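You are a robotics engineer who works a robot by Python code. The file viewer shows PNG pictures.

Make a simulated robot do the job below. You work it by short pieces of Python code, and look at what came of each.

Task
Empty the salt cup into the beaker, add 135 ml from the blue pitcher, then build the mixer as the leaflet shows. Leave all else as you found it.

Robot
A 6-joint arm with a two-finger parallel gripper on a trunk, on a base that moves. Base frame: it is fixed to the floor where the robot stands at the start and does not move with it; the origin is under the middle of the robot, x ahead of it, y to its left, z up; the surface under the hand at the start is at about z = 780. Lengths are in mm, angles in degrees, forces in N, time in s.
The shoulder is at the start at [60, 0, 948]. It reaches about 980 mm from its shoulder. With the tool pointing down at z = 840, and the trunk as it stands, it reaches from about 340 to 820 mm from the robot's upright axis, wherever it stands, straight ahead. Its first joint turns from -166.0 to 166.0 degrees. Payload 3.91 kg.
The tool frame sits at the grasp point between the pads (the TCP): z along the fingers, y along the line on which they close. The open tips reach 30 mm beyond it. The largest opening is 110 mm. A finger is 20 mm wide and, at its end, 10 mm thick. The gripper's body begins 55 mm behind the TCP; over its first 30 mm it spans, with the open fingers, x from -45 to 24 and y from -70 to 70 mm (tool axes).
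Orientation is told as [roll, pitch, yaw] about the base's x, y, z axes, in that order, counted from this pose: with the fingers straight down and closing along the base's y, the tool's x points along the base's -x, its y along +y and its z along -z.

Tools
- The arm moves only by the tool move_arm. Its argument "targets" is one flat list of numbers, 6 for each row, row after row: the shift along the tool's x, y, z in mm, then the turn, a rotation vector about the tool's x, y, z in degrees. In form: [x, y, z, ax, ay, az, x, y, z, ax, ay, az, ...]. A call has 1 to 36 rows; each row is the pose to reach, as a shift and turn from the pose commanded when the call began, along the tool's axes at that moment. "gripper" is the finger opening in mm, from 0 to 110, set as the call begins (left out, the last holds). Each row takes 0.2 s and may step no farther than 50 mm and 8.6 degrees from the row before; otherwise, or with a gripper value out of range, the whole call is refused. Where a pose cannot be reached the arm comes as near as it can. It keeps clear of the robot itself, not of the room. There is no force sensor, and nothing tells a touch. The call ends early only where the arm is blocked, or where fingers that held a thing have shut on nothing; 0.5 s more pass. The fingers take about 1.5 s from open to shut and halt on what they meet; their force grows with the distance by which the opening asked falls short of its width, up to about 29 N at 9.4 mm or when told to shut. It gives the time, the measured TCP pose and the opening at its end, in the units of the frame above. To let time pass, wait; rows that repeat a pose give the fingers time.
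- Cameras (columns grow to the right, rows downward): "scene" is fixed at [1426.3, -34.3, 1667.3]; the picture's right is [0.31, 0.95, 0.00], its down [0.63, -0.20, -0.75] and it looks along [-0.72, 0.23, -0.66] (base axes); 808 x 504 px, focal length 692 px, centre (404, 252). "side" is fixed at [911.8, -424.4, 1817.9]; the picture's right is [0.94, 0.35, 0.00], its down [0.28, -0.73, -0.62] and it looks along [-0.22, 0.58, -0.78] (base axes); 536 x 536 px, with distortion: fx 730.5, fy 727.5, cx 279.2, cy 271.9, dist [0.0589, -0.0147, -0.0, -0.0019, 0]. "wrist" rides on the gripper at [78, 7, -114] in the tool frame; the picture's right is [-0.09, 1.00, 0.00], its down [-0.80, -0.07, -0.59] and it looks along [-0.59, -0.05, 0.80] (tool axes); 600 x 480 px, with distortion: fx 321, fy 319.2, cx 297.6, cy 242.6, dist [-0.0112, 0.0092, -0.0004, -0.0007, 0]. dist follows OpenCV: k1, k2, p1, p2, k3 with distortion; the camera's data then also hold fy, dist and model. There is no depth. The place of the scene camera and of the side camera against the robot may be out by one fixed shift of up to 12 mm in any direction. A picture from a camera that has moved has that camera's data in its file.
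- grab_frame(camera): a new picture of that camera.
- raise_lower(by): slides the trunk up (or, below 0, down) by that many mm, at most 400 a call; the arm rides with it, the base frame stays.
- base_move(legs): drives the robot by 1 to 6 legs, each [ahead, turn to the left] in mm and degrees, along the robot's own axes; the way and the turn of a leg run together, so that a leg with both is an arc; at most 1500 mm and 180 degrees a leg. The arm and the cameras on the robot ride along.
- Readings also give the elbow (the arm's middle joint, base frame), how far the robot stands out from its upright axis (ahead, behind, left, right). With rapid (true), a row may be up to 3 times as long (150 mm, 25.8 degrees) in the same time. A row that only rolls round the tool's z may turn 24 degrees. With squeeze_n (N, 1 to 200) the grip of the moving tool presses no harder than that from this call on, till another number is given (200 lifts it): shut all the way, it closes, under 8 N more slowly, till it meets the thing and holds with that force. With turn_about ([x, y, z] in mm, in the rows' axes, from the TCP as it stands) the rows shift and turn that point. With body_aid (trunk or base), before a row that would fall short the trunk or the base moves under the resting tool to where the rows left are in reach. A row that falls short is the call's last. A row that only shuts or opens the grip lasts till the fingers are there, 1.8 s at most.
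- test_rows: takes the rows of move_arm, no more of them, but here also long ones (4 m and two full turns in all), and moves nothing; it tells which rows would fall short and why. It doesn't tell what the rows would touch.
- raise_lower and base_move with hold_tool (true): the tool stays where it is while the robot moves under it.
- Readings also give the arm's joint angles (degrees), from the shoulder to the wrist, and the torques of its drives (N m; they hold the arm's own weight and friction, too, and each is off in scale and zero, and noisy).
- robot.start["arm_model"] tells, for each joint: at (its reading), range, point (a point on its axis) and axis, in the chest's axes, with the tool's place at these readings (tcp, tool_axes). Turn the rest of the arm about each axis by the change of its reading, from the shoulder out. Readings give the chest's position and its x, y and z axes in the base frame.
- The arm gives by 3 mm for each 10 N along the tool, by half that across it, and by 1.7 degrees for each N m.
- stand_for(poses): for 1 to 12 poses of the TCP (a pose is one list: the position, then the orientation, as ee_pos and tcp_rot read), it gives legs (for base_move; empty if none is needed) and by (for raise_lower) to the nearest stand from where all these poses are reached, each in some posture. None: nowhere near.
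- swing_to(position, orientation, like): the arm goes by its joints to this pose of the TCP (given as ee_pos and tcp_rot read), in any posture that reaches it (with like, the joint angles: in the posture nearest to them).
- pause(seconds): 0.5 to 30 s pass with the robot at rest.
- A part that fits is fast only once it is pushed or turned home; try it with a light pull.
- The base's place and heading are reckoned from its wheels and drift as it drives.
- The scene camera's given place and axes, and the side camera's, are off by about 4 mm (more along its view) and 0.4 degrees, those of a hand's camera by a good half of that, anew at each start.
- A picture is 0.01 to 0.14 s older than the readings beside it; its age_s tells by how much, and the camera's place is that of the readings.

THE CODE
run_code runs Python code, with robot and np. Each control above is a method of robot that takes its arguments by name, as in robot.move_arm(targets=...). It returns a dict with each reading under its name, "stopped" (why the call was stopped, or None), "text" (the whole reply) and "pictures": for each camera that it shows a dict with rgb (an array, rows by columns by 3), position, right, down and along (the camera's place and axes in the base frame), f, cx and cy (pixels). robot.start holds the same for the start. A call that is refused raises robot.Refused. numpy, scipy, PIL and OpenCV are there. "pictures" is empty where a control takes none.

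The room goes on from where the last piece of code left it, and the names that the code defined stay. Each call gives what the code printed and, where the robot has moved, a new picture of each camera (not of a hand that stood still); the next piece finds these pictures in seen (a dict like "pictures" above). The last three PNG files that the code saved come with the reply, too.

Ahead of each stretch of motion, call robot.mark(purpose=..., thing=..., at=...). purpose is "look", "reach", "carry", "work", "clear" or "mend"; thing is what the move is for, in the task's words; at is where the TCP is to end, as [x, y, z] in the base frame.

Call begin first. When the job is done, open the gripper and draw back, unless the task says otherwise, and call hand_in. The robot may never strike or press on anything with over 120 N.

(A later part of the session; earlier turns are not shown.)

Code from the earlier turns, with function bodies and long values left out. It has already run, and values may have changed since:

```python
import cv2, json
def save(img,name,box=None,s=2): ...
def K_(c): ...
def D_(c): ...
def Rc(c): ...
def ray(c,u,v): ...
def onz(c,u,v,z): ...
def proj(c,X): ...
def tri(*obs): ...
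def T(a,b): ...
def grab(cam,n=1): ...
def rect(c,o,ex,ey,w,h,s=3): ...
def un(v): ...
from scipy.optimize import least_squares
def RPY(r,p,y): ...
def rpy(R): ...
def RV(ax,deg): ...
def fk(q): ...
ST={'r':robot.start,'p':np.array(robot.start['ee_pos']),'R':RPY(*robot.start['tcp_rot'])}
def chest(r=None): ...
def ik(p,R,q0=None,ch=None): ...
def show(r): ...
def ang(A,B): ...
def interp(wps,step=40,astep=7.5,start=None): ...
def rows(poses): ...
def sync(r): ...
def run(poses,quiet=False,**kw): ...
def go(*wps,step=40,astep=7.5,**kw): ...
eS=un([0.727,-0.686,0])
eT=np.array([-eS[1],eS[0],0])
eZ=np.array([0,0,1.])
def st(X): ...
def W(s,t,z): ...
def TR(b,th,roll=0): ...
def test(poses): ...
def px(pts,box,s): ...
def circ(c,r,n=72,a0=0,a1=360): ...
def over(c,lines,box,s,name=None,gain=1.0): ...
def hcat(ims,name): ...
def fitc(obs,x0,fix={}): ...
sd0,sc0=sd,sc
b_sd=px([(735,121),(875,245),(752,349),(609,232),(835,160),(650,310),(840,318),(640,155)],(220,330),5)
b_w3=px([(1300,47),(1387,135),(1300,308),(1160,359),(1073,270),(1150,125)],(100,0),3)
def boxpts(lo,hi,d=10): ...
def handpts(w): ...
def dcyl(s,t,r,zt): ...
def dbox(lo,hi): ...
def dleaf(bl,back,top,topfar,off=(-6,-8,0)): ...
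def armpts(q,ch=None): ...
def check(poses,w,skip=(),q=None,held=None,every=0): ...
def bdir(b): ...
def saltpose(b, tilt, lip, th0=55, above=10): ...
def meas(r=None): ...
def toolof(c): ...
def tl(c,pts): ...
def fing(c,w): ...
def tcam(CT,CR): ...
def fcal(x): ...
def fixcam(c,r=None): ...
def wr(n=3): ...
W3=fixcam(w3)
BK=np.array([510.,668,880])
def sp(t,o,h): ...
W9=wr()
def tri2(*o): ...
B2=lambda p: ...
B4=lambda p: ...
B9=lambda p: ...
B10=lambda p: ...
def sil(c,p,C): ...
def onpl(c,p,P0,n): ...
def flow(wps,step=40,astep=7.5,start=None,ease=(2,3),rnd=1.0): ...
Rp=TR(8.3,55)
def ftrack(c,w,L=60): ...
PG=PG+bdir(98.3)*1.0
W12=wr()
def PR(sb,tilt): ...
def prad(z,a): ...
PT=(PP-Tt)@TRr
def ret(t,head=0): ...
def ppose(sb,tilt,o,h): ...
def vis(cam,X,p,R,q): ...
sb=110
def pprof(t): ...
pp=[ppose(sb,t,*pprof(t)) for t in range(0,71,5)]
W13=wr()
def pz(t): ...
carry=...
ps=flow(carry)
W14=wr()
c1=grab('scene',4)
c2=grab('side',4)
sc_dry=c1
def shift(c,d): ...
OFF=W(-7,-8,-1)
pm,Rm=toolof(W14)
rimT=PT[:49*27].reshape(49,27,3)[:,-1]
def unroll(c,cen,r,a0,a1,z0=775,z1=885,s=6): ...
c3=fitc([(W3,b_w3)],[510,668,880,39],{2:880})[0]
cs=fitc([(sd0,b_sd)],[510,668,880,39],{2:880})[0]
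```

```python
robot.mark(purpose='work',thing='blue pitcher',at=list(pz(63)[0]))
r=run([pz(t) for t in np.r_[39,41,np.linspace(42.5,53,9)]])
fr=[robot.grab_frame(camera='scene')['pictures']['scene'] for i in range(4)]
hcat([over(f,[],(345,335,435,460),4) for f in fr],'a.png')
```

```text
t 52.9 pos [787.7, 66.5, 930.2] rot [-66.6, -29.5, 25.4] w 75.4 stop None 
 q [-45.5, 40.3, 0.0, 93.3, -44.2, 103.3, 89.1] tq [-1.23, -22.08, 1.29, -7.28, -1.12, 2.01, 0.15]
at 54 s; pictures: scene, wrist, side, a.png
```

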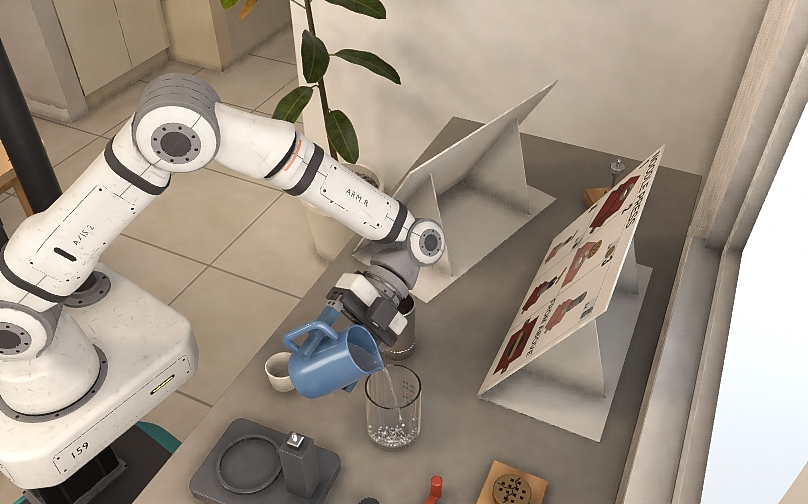

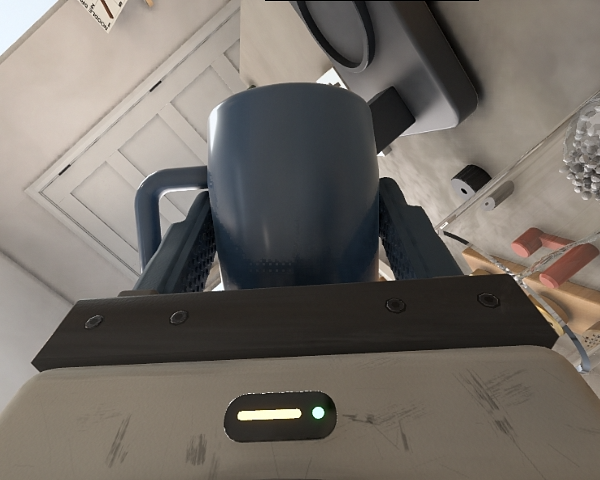

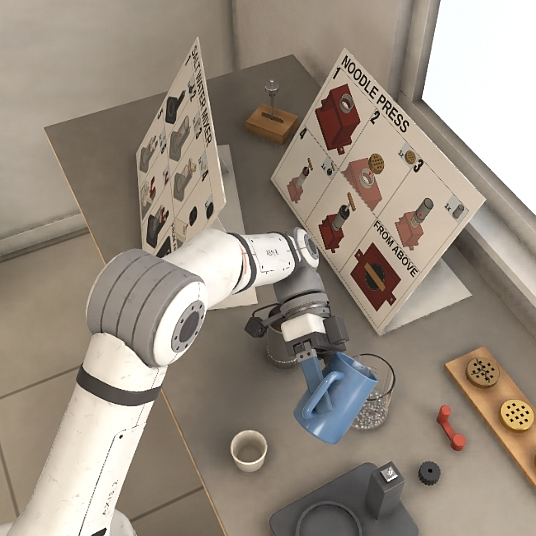

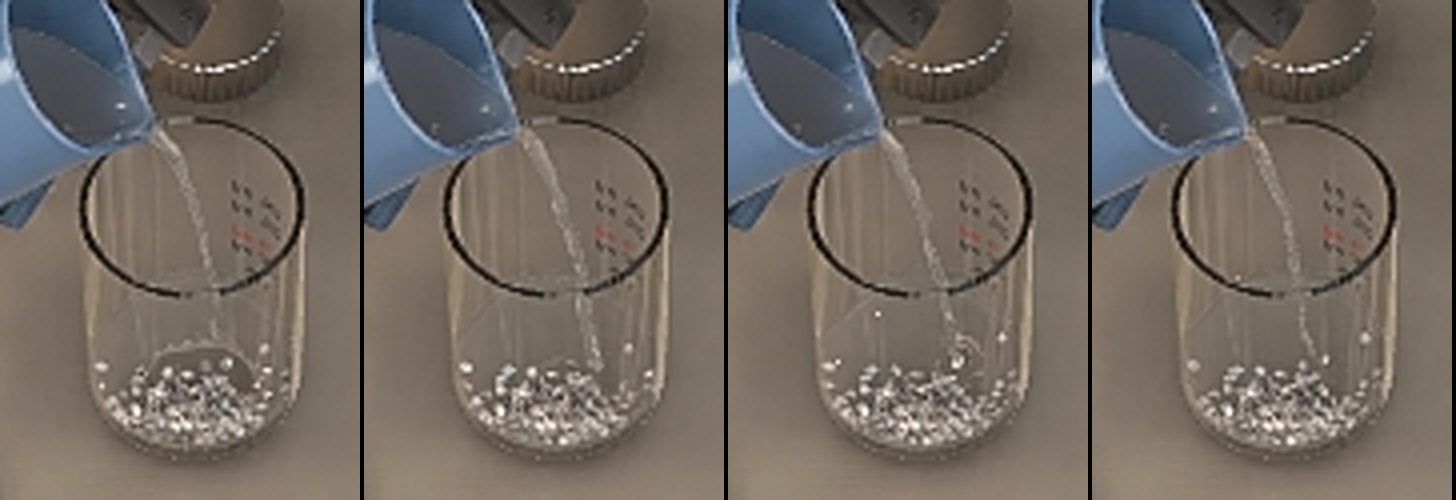

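```python
r=run([pz(t) for t in np.linspace(54,58,5)])
r=robot.pause(seconds=2); ST['r']=r
c1=grab('scene',4); c2=grab('side',3); W15=wr()
def enh(c,ref,g=6):
    d=dict(c); a=c['rgb'].astype(float); b=ref['rgb'].astype(float); b*=np.median(a/(b+.01),axis=(0,1)); d['rgb']=np.clip(128+(a-b)*g,0,255).astype(np.uint8); return d
hcat([over(c1,[],(350,345,435,455),8),over(enh(c1,sc_dry),[],(350,345,435,455),8)],'a.png')
hcat([over(c2,[],(330,345,410,440),8),over(W15,[],(450,60,600,300),4)],'b.png')
```

```text
t 57.6 pos [788.0, 67.3, 931.2] rot [-70.3, -25.7, 27.0] w 75.4 stop None 
 q [-45.4, 41.5, 0.0, 91.9, -44.6, 106.2, 84.7] tq [-0.95, -22.02, 0.16, -6.67, -1.24, 1.88, 0.26]
 cam-derived [526.4 589.  930.8] [-70.3 -25.6  27.2] reading [527.1 589.5 931.4] [-70.3 -25.6  27.1] cmd [526.3 589.8 932.9] [-70.3 -25.7  27.1]
at 62 s; pictures: scene, wrist, side, a.png, b.png
```

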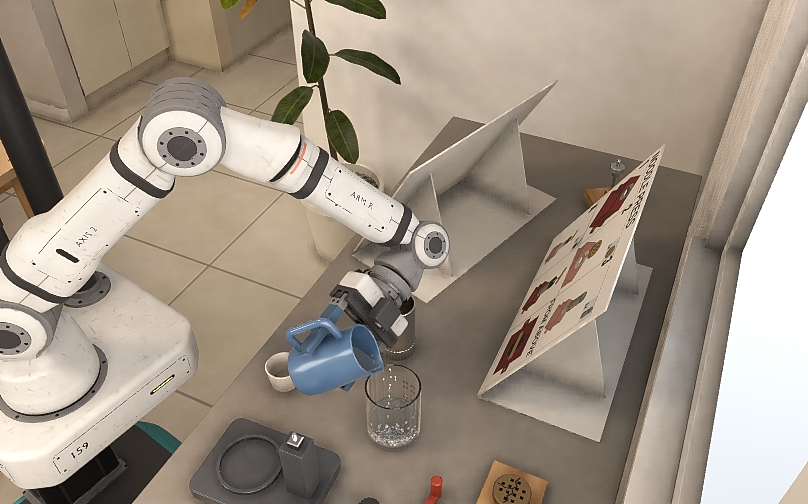

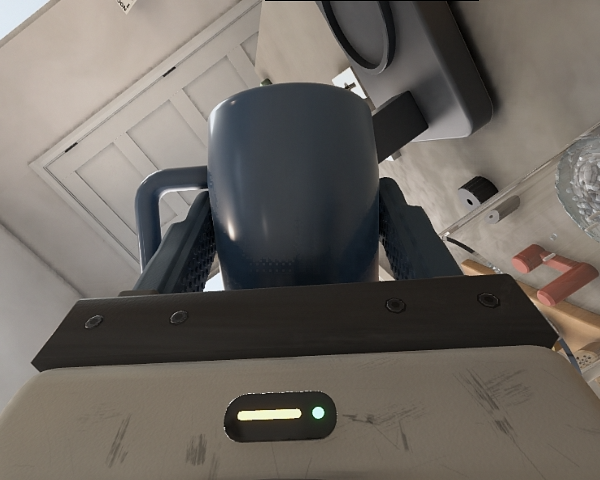

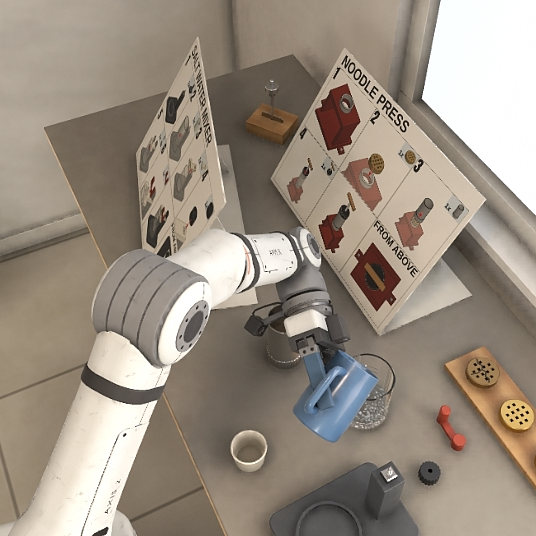

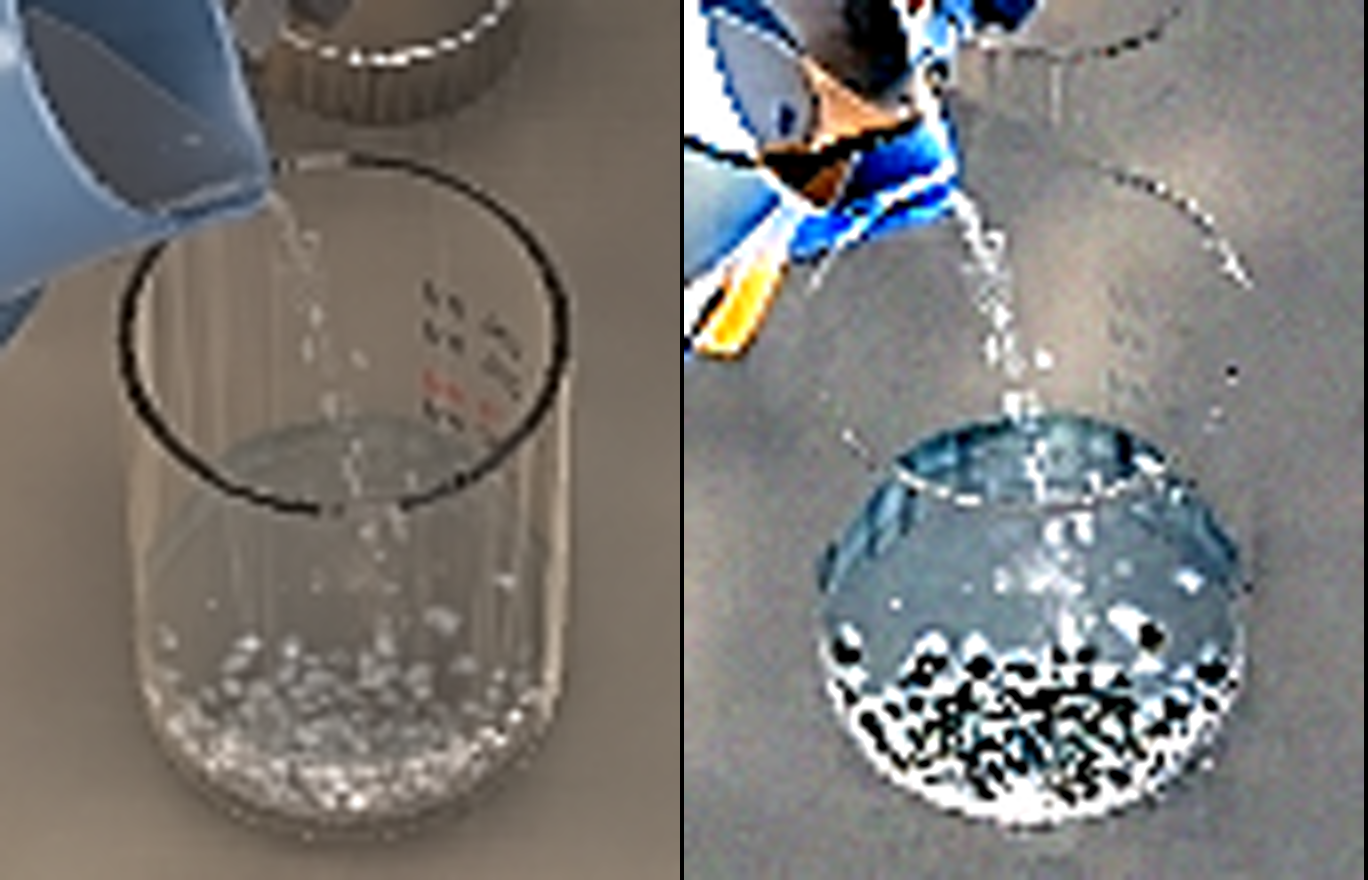

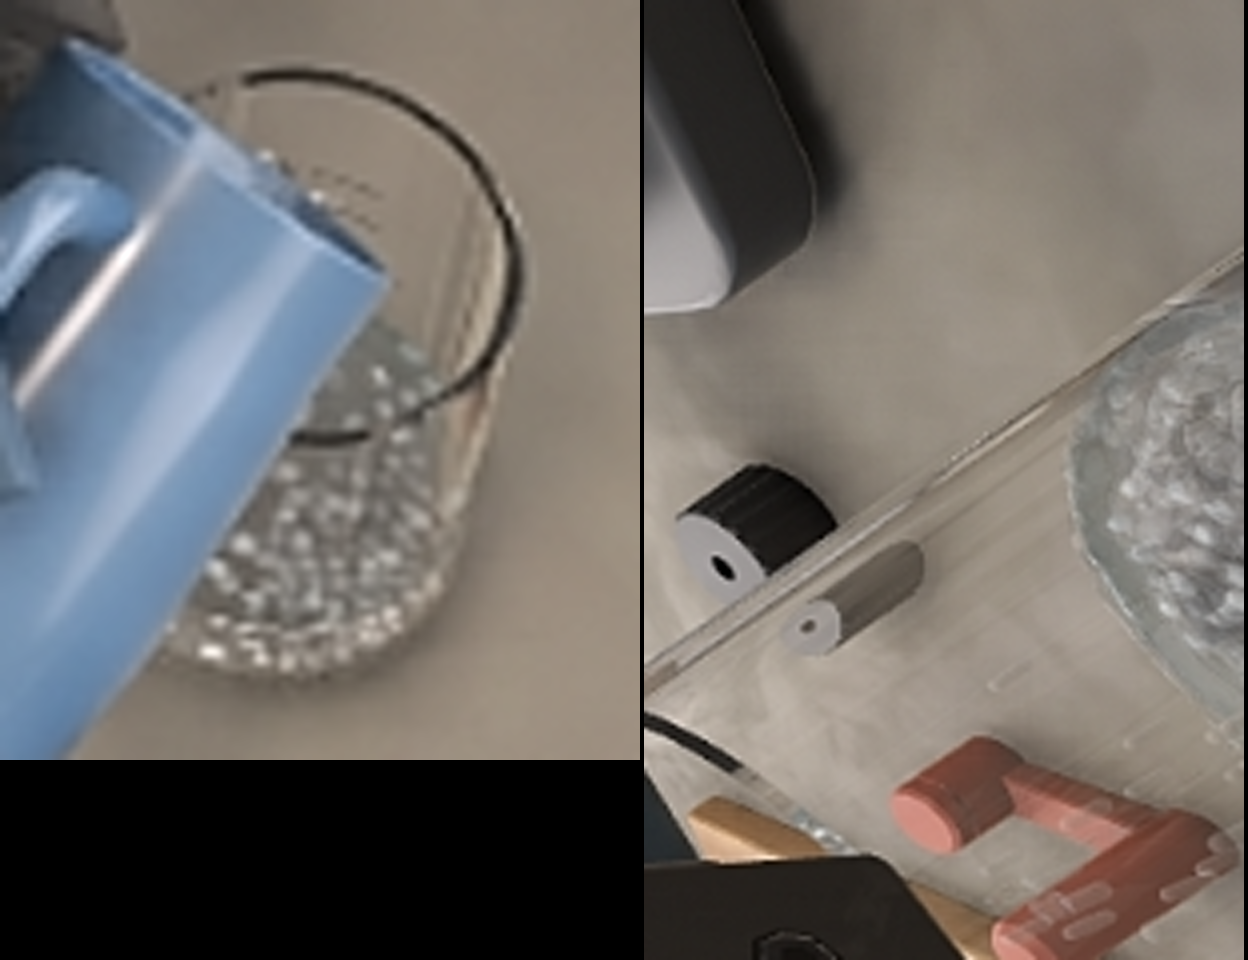

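```python
from scipy.ndimage import map_coordinates
def samp(c,X,img=None):
    p=np.atleast_2d(proj(c,X.reshape(-1,3))); im=c['rgb'].astype(float) if img is None else img
    if im.ndim==2: return map_coordinates(im,[p[:,1],p[:,0]],order=1,mode='nearest').reshape(X.shape[:-1])
    return np.stack([map_coordinates(im[...,k],[p[:,1],p[:,0]],order=1,mode='nearest') for k in range(3)],-1).reshape(X.shape)
from scipy.optimize import minimize
def fitrim(c,x0,z=880):
    g=cv2.GaussianBlur(c['rgb'].astype(float).mean(2),(0,0),.7)
    return minimize(lambda x:np.minimum(samp(c,circ(W(x[0],x[1],z),x[2],180),g),120).mean(),x0,method='Nelder-Mead',options={'initial_simplex':np.array(x0)+np.vstack([np.zeros(3),np.eye(3)])}).x
RS=fitrim(sc_dry,[517.5,676,38.6]); print(RS)
def level(c,ref=sc_dry,cen=RS,a0=180,a1=234,r=36.6):
    f=lambda im:np.log(im[...,2]+1.)-np.log(im[...,0]+1.)
    d=f(c['rgb'].astype(float))-f(ref['rgb'].astype(float)); zs=np.arange(785,845,.25); out=[]
    for b0,b1 in [(a0,a1),(a0,(a0+a1)/2),((a0+a1)/2,a1)]:
        pr=np.array([samp(c,circ(W(cen[0],cen[1],z),r,30,b0,b1),d).mean() for z in zs])
        i=np.argmax(pr[:-24]-pr[24:])+12; lo=pr[i+20:i+44].mean(); hi=pr[max(0,i-44):i-20].mean()
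        out.append(zs[i-20]+((pr[i-20:i+20]-lo)/(hi-lo)).sum()*.25-.125)
    return np.array(out)
c1=grab('scene',3); print(level(c1))
hcat([unroll(sc_dry,RS,39.7,110,260,s=5),unroll(c1,RS,36.6,110,260,s=5),unroll(enh(c1,sc_dry),RS,36.6,110,260,s=5)],'a.png')
hcat([over(W15,[circ(W(*BK[:2],z),36.6) for z in (795,805,815)]+[circ(W(*BK),38.3)],(430,100,600,300),5),over(c1,[circ(W(*RS[:2],z),36.6) for z in (795,805,815)]+[circ(W(*RS[:2],880),RS[2])],(350,345,435,455),8)],'b.png')
```

```text
[516.4 675.5  38.6]
[810.2 810.5 809.6]
at 65 s; pictures: a.png, b.png
```

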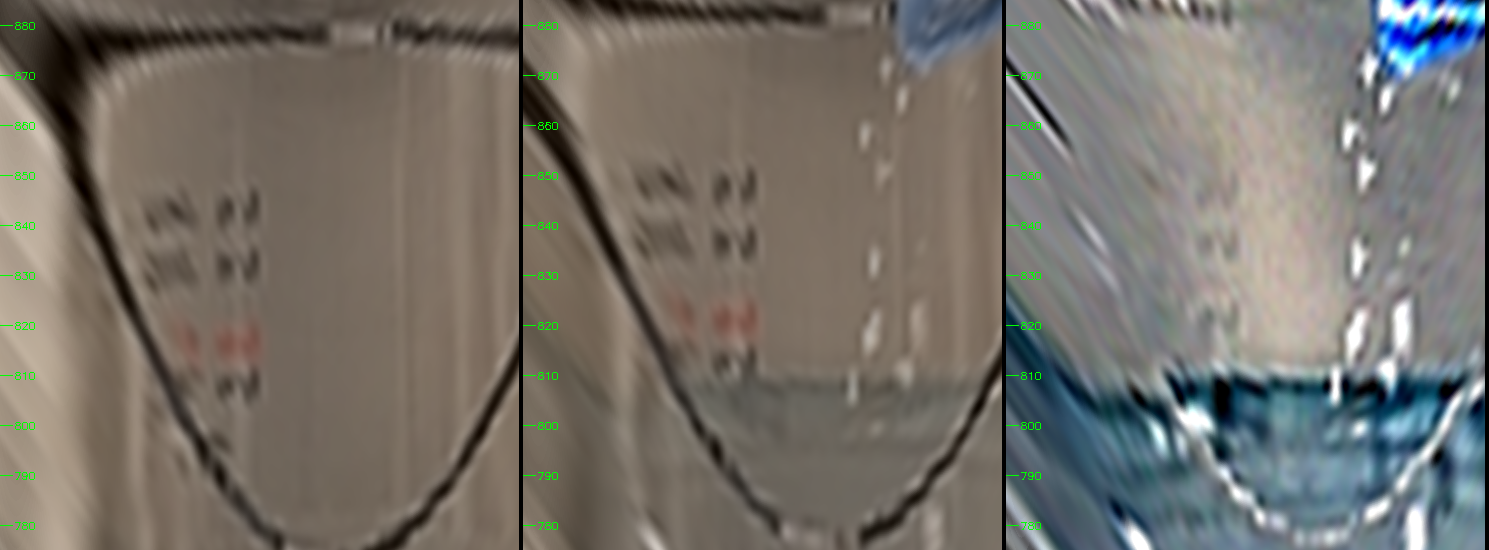

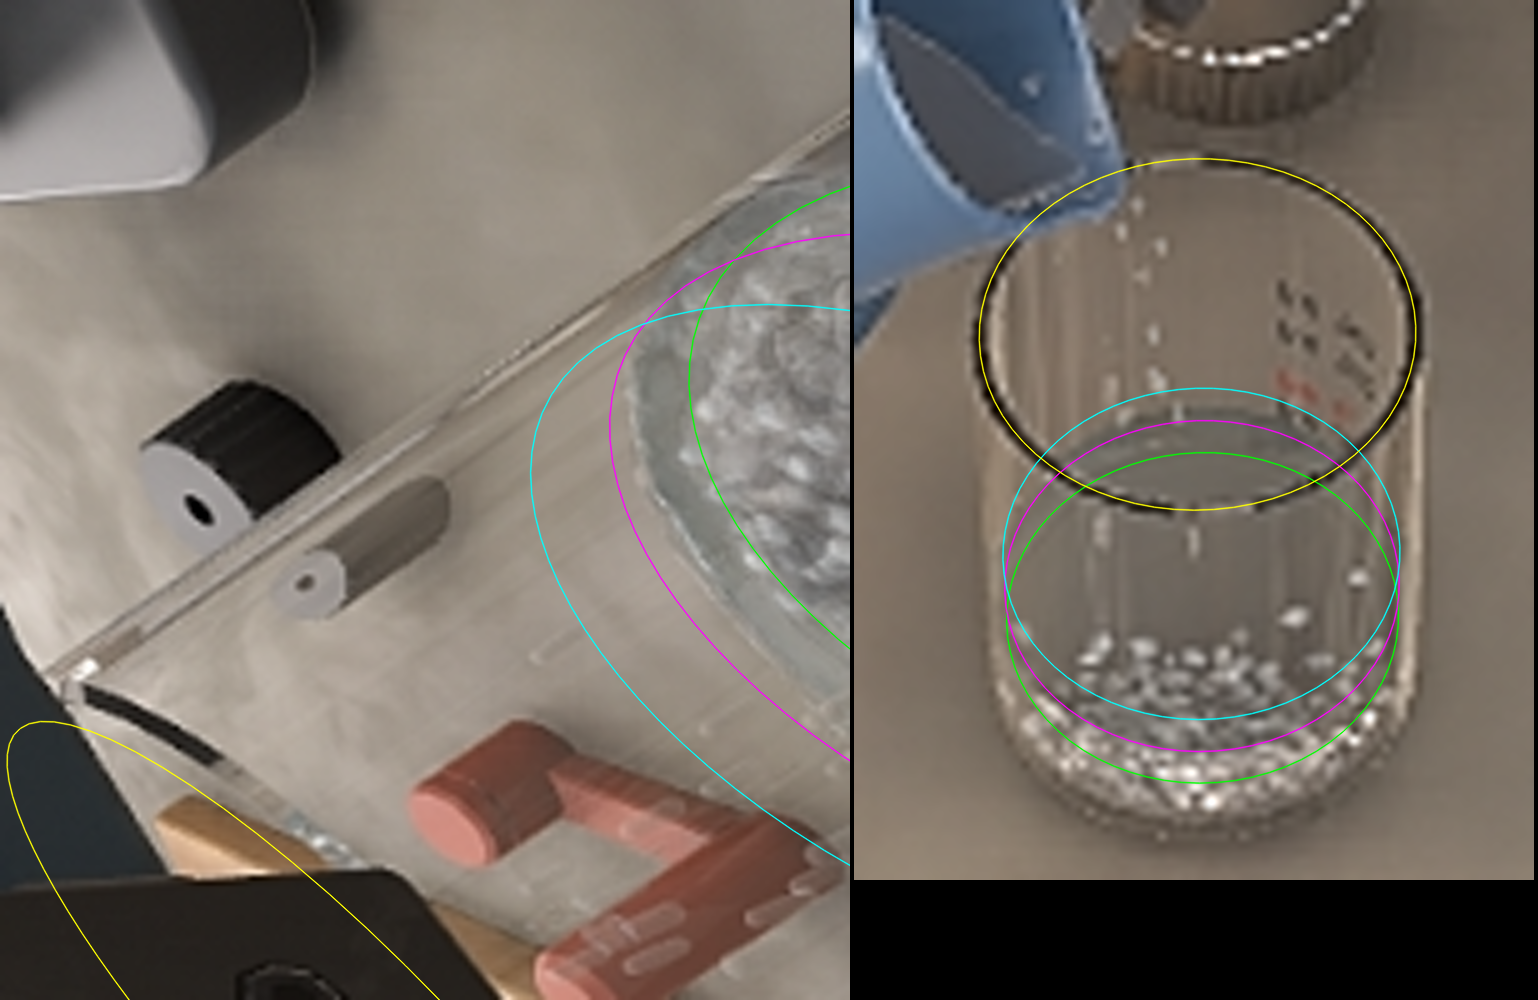

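```python
ml=lambda z:135+(z-816.3)*4.22
r=run([pz(t) for t in np.linspace(59,61.7,3)]); tilt=61.7
for i in range(10):
    c1=grab('scene',1); L=level(c1); print(L,ml(L[0]))
    if ml(L[0])>138: break
if ml(L[0])>136:
    r=run([pz(t) for t in (59,55,52)]); tilt=52
W15=wr(1)
hcat([over(W15,[],(430,100,600,300),5),over(c1,[],(350,345,435,455),8)],'b.png')
```

```text
t 68.3 pos [787.5, 68.2, 933.6] rot [-72.8, -23.0, 28.2] w 75.4 stop None 
 q [-45.3, 42.4, 0.0, 91.2, -44.9, 108.2, 81.8] tq [-0.76, -22.13, 0.88, -6.55, -1.15, 1.76, 0.21]
[810.7 811.1 810.2] 111.56523051755929
[811.2 810.8 812.7] 113.40173589764176
[812.6 812.7 812.5] 119.22541216212792
[812.9 812.3 813.7] 120.69267260132578
[813.7 812.6 814.3] 124.00935383816389
[813.1 811.3 814.3] 121.4602871414687
[813.6 813.3 813.8] 123.67855724567323
[811.9 812.  811.8] 116.35765936429937
[815.  815.  814.9] 129.36667899763694
[812.6 812.6 812.7] 119.52336395850523
 cam-derived [526.2 588.1 933. ] [-72.7 -23.   28. ] reading [526.  590.1 933.6] [-72.8 -23.   28.2] cmd [525.9 590.7 934.8] [-72.8 -22.9  28.2]
at 71 s; pictures: scene, wrist, side, b.png
```

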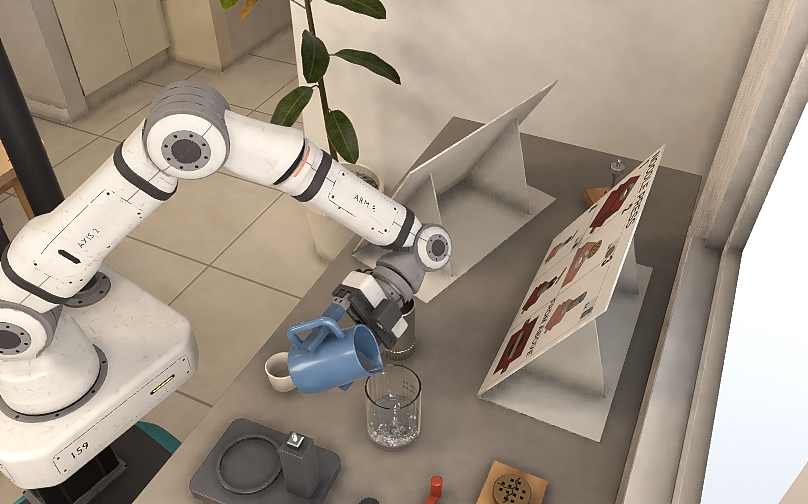

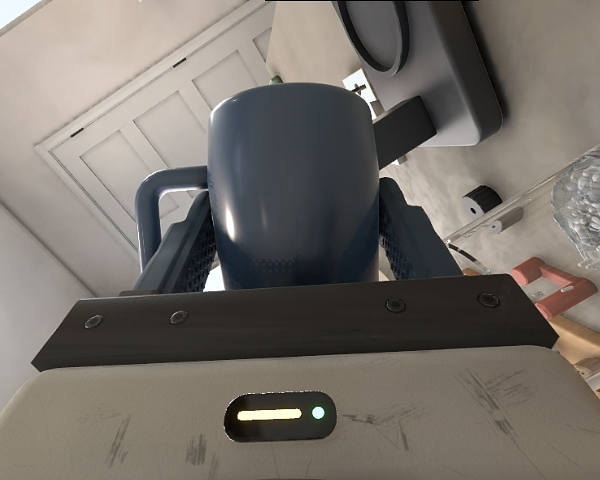

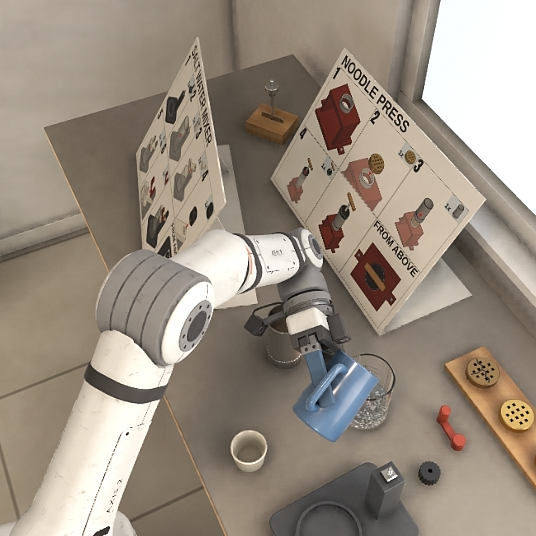

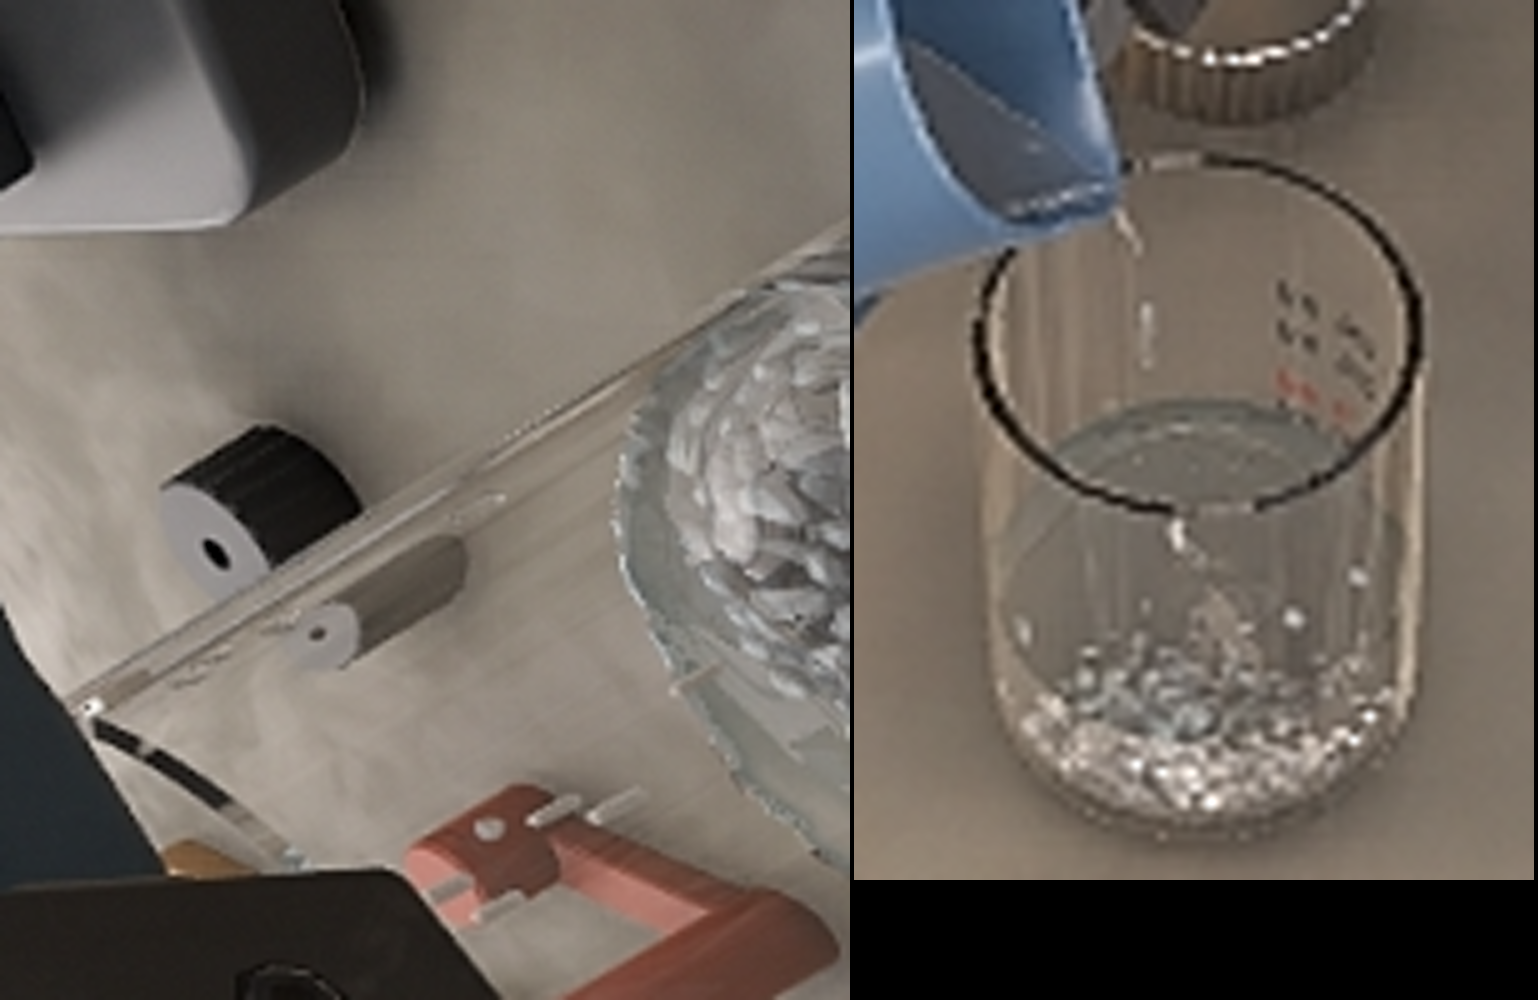

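```python
c1=grab('scene',6); L=level(c1); print(L,ml(L[0]))
W15=wr(4)
BW=lambda p:px(p,(430,100),5)
rimW=BW([(97,727),(150,752),(190,776),(225,803),(290,858)]); silW=BW([(70,695),(300,560),(520,425),(700,316)])
def fb(x):
    e=[]
    for u,v in rimW:
        pp=proj(W15,circ(W(*x[:3]),38.3,400,-60,120)); e.append(np.linalg.norm(pp-[u,v],axis=1).min()/.7)
    for p in silW:
        o,d=ray(W15,*p); Cc=W(*x[:3]); k=((Cc-o)[:2]@d[:2])/(d[:2]@d[:2]); e.append((np.linalg.norm((o+k*d-Cc)[:2])-39.5)/.4)
    return np.r_[e,(x-[509.5,668,879])/2]
s=least_squares(fb,[509.5,668,878]); BKW=s.x; print(s.x,s.fun)
hcat([unroll(W15,BKW,36.6,-70,70,s=7),unroll(W15,BKW,38.3,-70,70,s=7)],'a.png')
```

```text
[815.4 815.4 815.4] 131.02012920301544
 cam-derived [526.2 588.1 933. ] [-72.7 -23.   28. ] reading [526.  590.1 933.6] [-72.8 -23.   28.2] cmd [525.9 590.7 934.8] [-72.8 -22.9  28.2]
[511.1 665.9 859.9] [20.3  6.8  2.2  8.5 17.5 -1.3 -2.5 -2.5 -2.7  0.8 -1.  -9.5]
at 75 s; pictures: a.png
```

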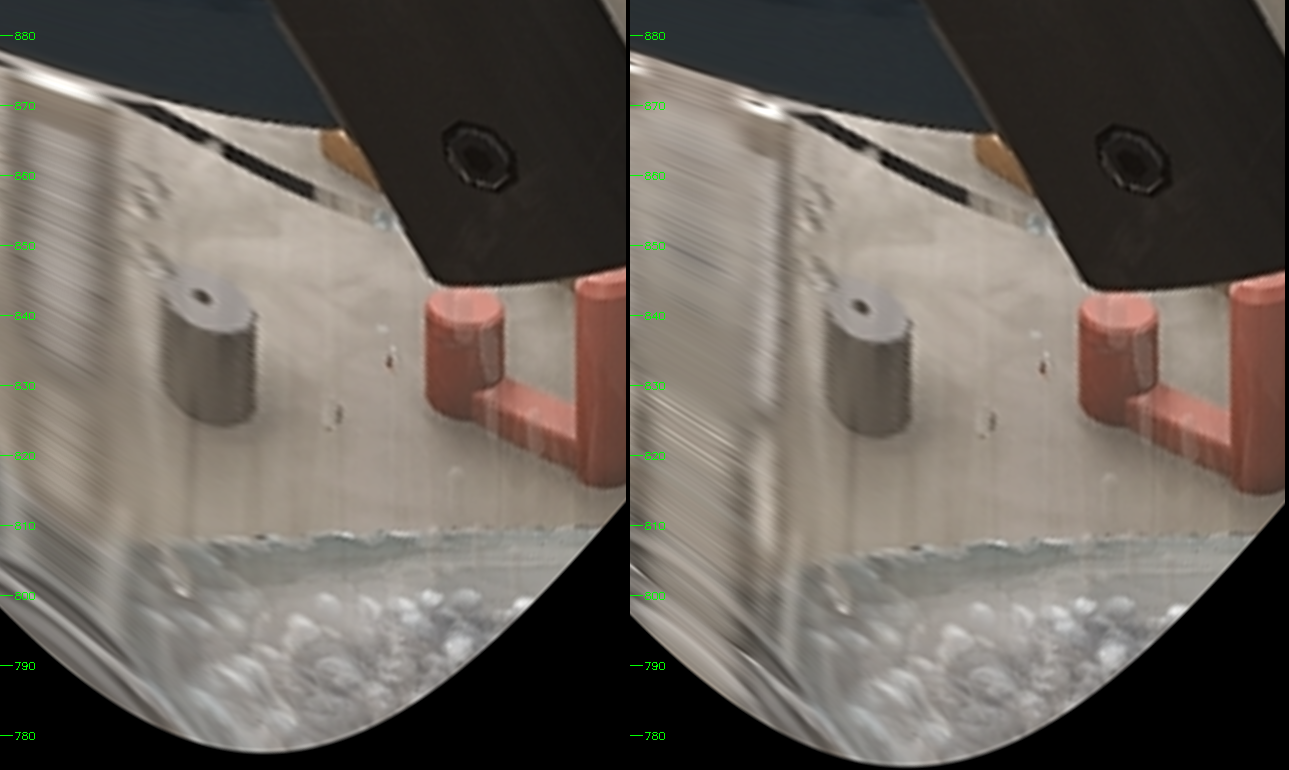

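```python
def fb(x):
    e=[]
    for u,v in rimW:
        pp=proj(W15,circ(W(*x[:3]),38.3,900,180,320)); e.append(np.linalg.norm(pp-[u,v],axis=1).min()/.7)
    for p in silW:
        o,d=ray(W15,*p); Cc=W(*x[:3]); k=((Cc-o)[:2]@d[:2])/(d[:2]@d[:2]); e.append((np.linalg.norm((o+k*d-Cc)[:2])-39.5)/.4)
    return np.r_[e,(x-[509.5,668,879])/2]
s=least_squares(fb,[509.5,668,878],diff_step=3e-4); BKW=s.x; print(s.x,s.fun)
c1=grab('scene',5); L=level(c1); print(L,ml(L[0]))
W15=wr(3)
hcat([unroll(W15,BKW,36.6,-70,70,s=7),over(W15,[circ(W(*BKW),38.3),circ(W(*BKW)-eZ*63.7,36.6)],(430,100,600,300),4)],'a.png')
```

```text
[510.8 666.7 878.1] [ 0.8  0.2  0.3  0.3  0.7  0.9 -0.4 -0.4 -0.6  0.7 -0.6 -0.5]
[815.6 815.7 815.5] 132.02680669248383
 cam-derived [526.2 588.1 933. ] [-72.7 -23.   28. ] reading [526.  590.1 933.6] [-72.8 -23.   28.2] cmd [525.9 590.7 934.8] [-72.8 -22.9  28.2]
at 79 s; pictures: a.png
```

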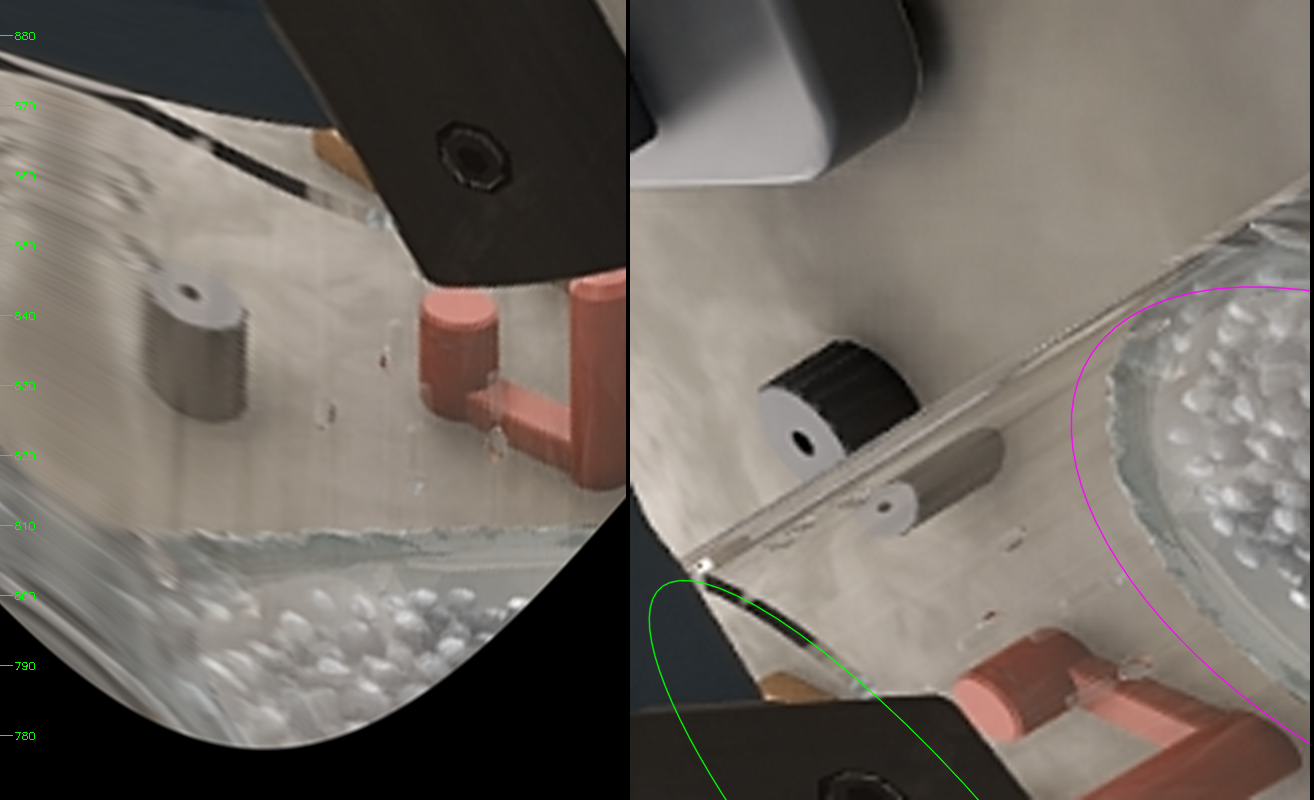

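```python
r=run([pz(t) for t in (62.8,63.8)]); hist=[]
for i in range(16):
    c1=grab('scene',1); L=level(c1,a0=185,a1=240); hist.append(ml(L[0]))
    if len(hist)>=4 and np.mean(hist[-4:])>141: break
print(np.array(hist))
r=run([pz(t) for t in (62,58,54,50,47,46)])
c1=grab('scene',5); L=level(c1,a0=185,a1=240); print(L,ml(L[0])); c2=grab('side',3)
W16=wr(3)
hcat([unroll(W16,BKW,36.6,-70,70,s=7),over(W16,[circ(W(*BKW),38.3),circ(W(*BKW)-eZ*63.7,36.6)],(420,20,600,300),4)],'a.png')
hcat([over(c1,[],(350,345,435,455),8),over(c2,[],(330,345,410,440),8)],'b.png')
```

```text
t 82.4 pos [787.9, 68.2, 937.1] rot [-74.3, -21.2, 28.6] w 75.4 stop None 
 q [-45.2, 42.9, 0.0, 90.4, -45.3, 109.6, 79.6] tq [-1.33, -21.56, 0.87, -6.82, -1.12, 1.92, 0.19]
[131.2 145.1 136.6 133.2 137.6 140.3 146.  140.1]
t 85.8 pos [786.2, 64.9, 928.8] rot [-61.1, -34.7, 22.6] w 75.4 stop None 
 q [-45.8, 38.3, 0.0, 95.4, -44.2, 99.5, 95.0] tq [-1.56, -21.34, 0.65, -6.52, -1.14, 1.69, 0.13]
[815.5 815.8 815.3] 131.63158456918507
 cam-derived [527.  587.4 927.9] [-61.1 -34.6  22.5] reading [527.3 586.8 928.8] [-61.1 -34.7  22.6] cmd [526.7 588.7 927.7] [-61.  -34.7  22.4]
at 86 s; pictures: scene, wrist, side, a.png, b.png
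```

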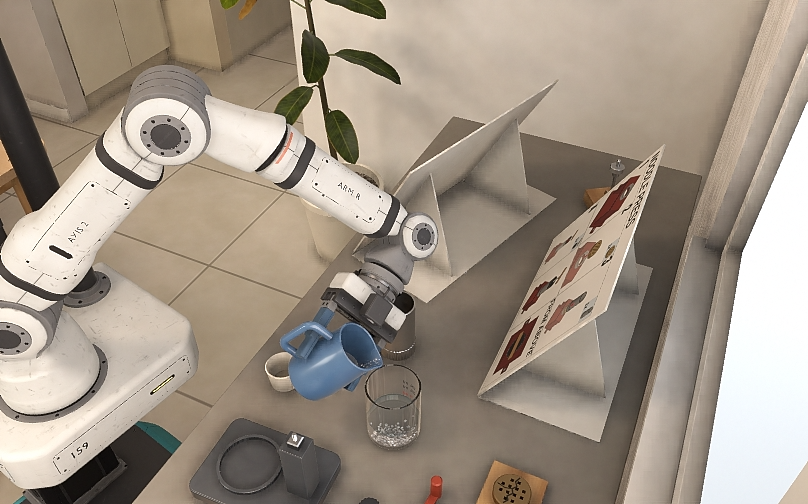

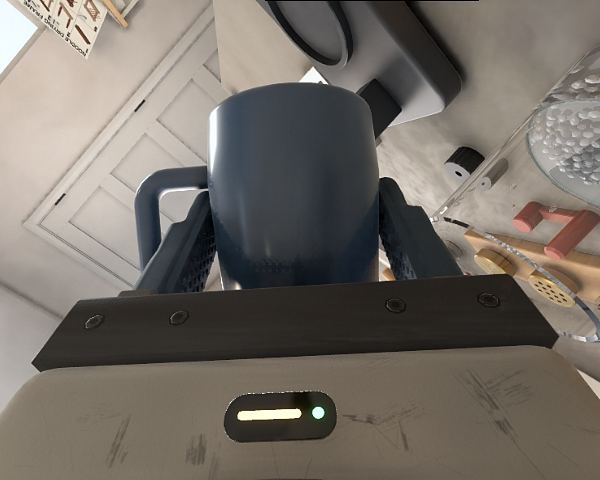

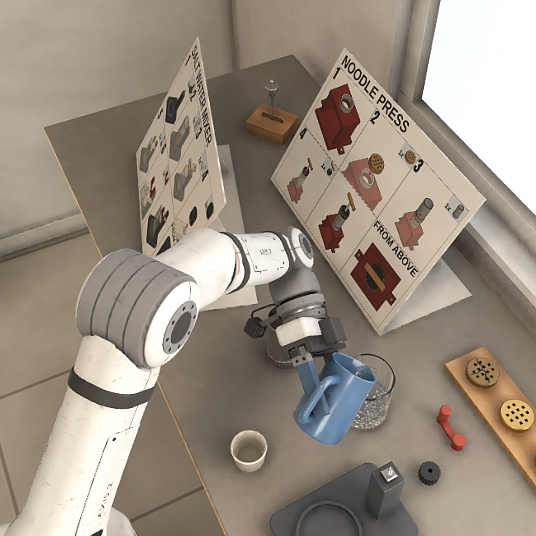

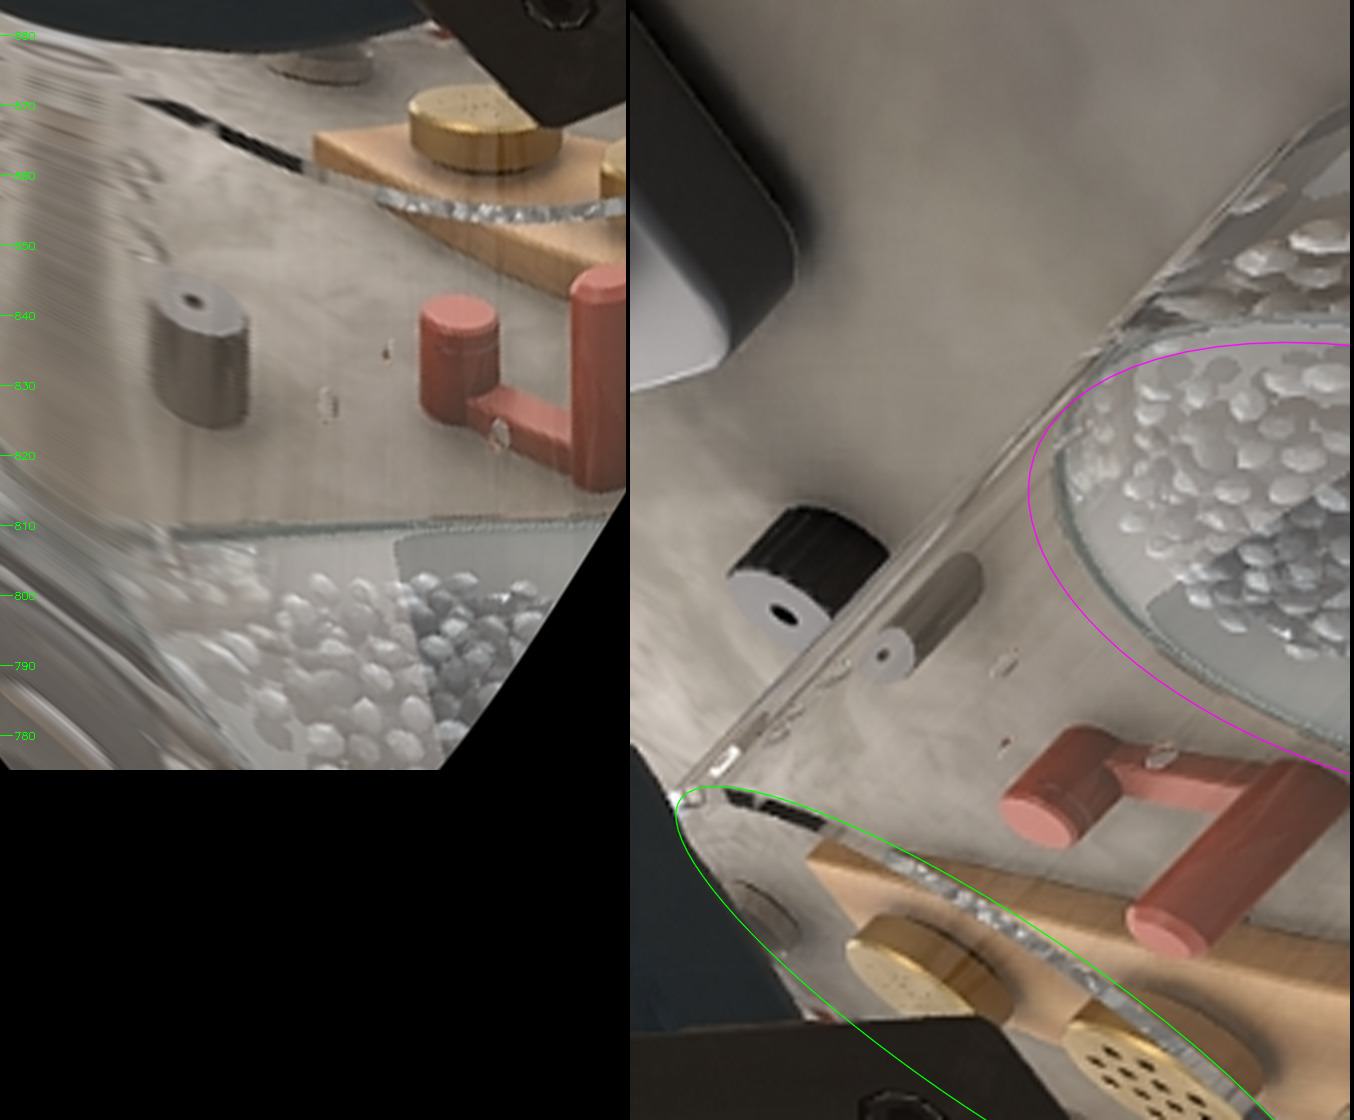

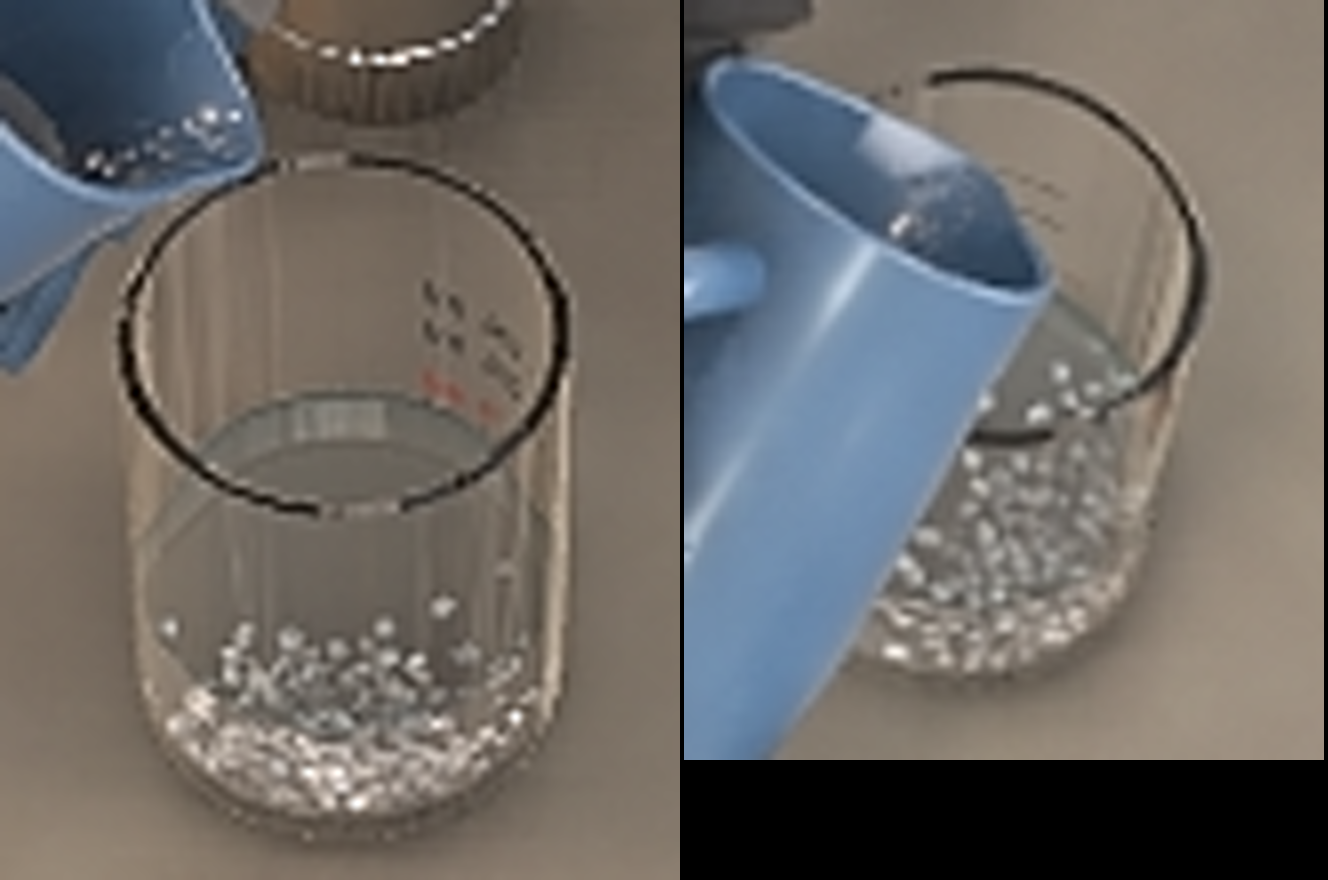

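```python
W16=wr(4); c1=grab('scene',5); c2=grab('side',5)
BX=lambda p:px(np.array(p)-[630,0],(420,20),4)
rimW=BX([(740,800),(805,819),(900,864),(1000,922),(1100,988),(1200,1061),(1250,1103)]); silW=BX([(680,783),(900,550),(1100,345),(1290,140)])
def fb(x):
    e=[(np.linalg.norm(onz(W16,u,v,x[2])-W(*x[:3]))-38.2)/.3 for u,v in rimW]
    for p in silW:
        o,d=ray(W16,*p); Cc=W(*x[:3]); k=((Cc-o)[:2]@d[:2])/(d[:2]@d[:2]); e.append((np.linalg.norm((o+k*d-Cc)[:2])-39.6)/.4)
    return np.r_[e,(x-[509.5,668,879])/2]
s=least_squares(fb,[509.5,668,878]); BKW=s.x; print(s.x,s.fun)
def hitc(o,d,C,r,far=False):
    a=d[:2]@d[:2]; b=(o-C)[:2]@d[:2]; c=(o-C)[:2]@(o-C)[:2]-r*r; k=(-b+(1 if far else -1)*np.sqrt(b*b-a*c))/a; X=o+k*d; n=X-C; n[2]=0; return X,un(n)
def refr(d,n,eta):
    c=-d@n; return eta*d+(eta*c-np.sqrt(1-eta*eta*(1-c*c)))*n
def trace(c,p,C,ri=36.6):
    o,d=ray(c,*p); X,n=hitc(o,d,C,39.6); d=refr(d,n,1/1.5); X1,n=hitc(X,d,C,ri); d=refr(d,n,1.5); X2,_=hitc(X1,d,C,ri,True); return round(X1[2]-C[2],1),round(X2[2]-C[2],1)
Cc=W(*BKW)
print('near',[trace(W16,p,Cc)[0] for p in BX([(1200,326),(1270,320),(1340,320)])])
print('far',[trace(W16,p,Cc)[1] for p in BX([(1062,520),(1100,587),(1150,638),(1250,703),(1340,745)])])
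print('red line in W9',[trace(W9,p,W(511.5,670.3,879))[1] for p in px([(655,547),(700,515),(735,483)],(420,40),6)])
RD=fitrim(sd0,[518,676,38.6]); print(RD)
print('scene',level(c1,a0=185,a1=240)-880,'side',level(c2,sd0,RD,85,115)-880)
hcat([unroll(c1,RS,36.6,130,280,s=6),unroll(c2,RD,36.6,50,150,s=6),unroll(sd0,RD,39.6,50,190,s=6)],'a.png')
save(W16,'b.png',(510,80,600,220),8)
```

```text
cam-derived [527.  587.4 927.9] [-61.1 -34.6  22.5] reading [527.3 586.8 928.8] [-61.1 -34.7  22.6] cmd [526.7 588.7 927.7] [-61.  -34.7  22.4]
[506.9 664.9 880.4] [ 0.8  1.  -0.7 -1.7 -1.4  1.1  1.9  1.3  0.7 -1.1 -0.5 -1.3 -1.5  0.7]
near [np.float64(-65.0), np.float64(-64.7), np.float64(-64.7)]
far [np.float64(-65.9), np.float64(-66.5), np.float64(-66.8), np.float64(-67.1), np.float64(-66.9)]
red line in W9 [np.float64(-63.2), np.float64(-62.4), np.float64(-60.2)]
[518.3 675.3  38.4]
scene [-64.4 -64.  -64.6] side [-64.1 -63.4 -64.3]
at 86 s; pictures: a.png, b.png
```

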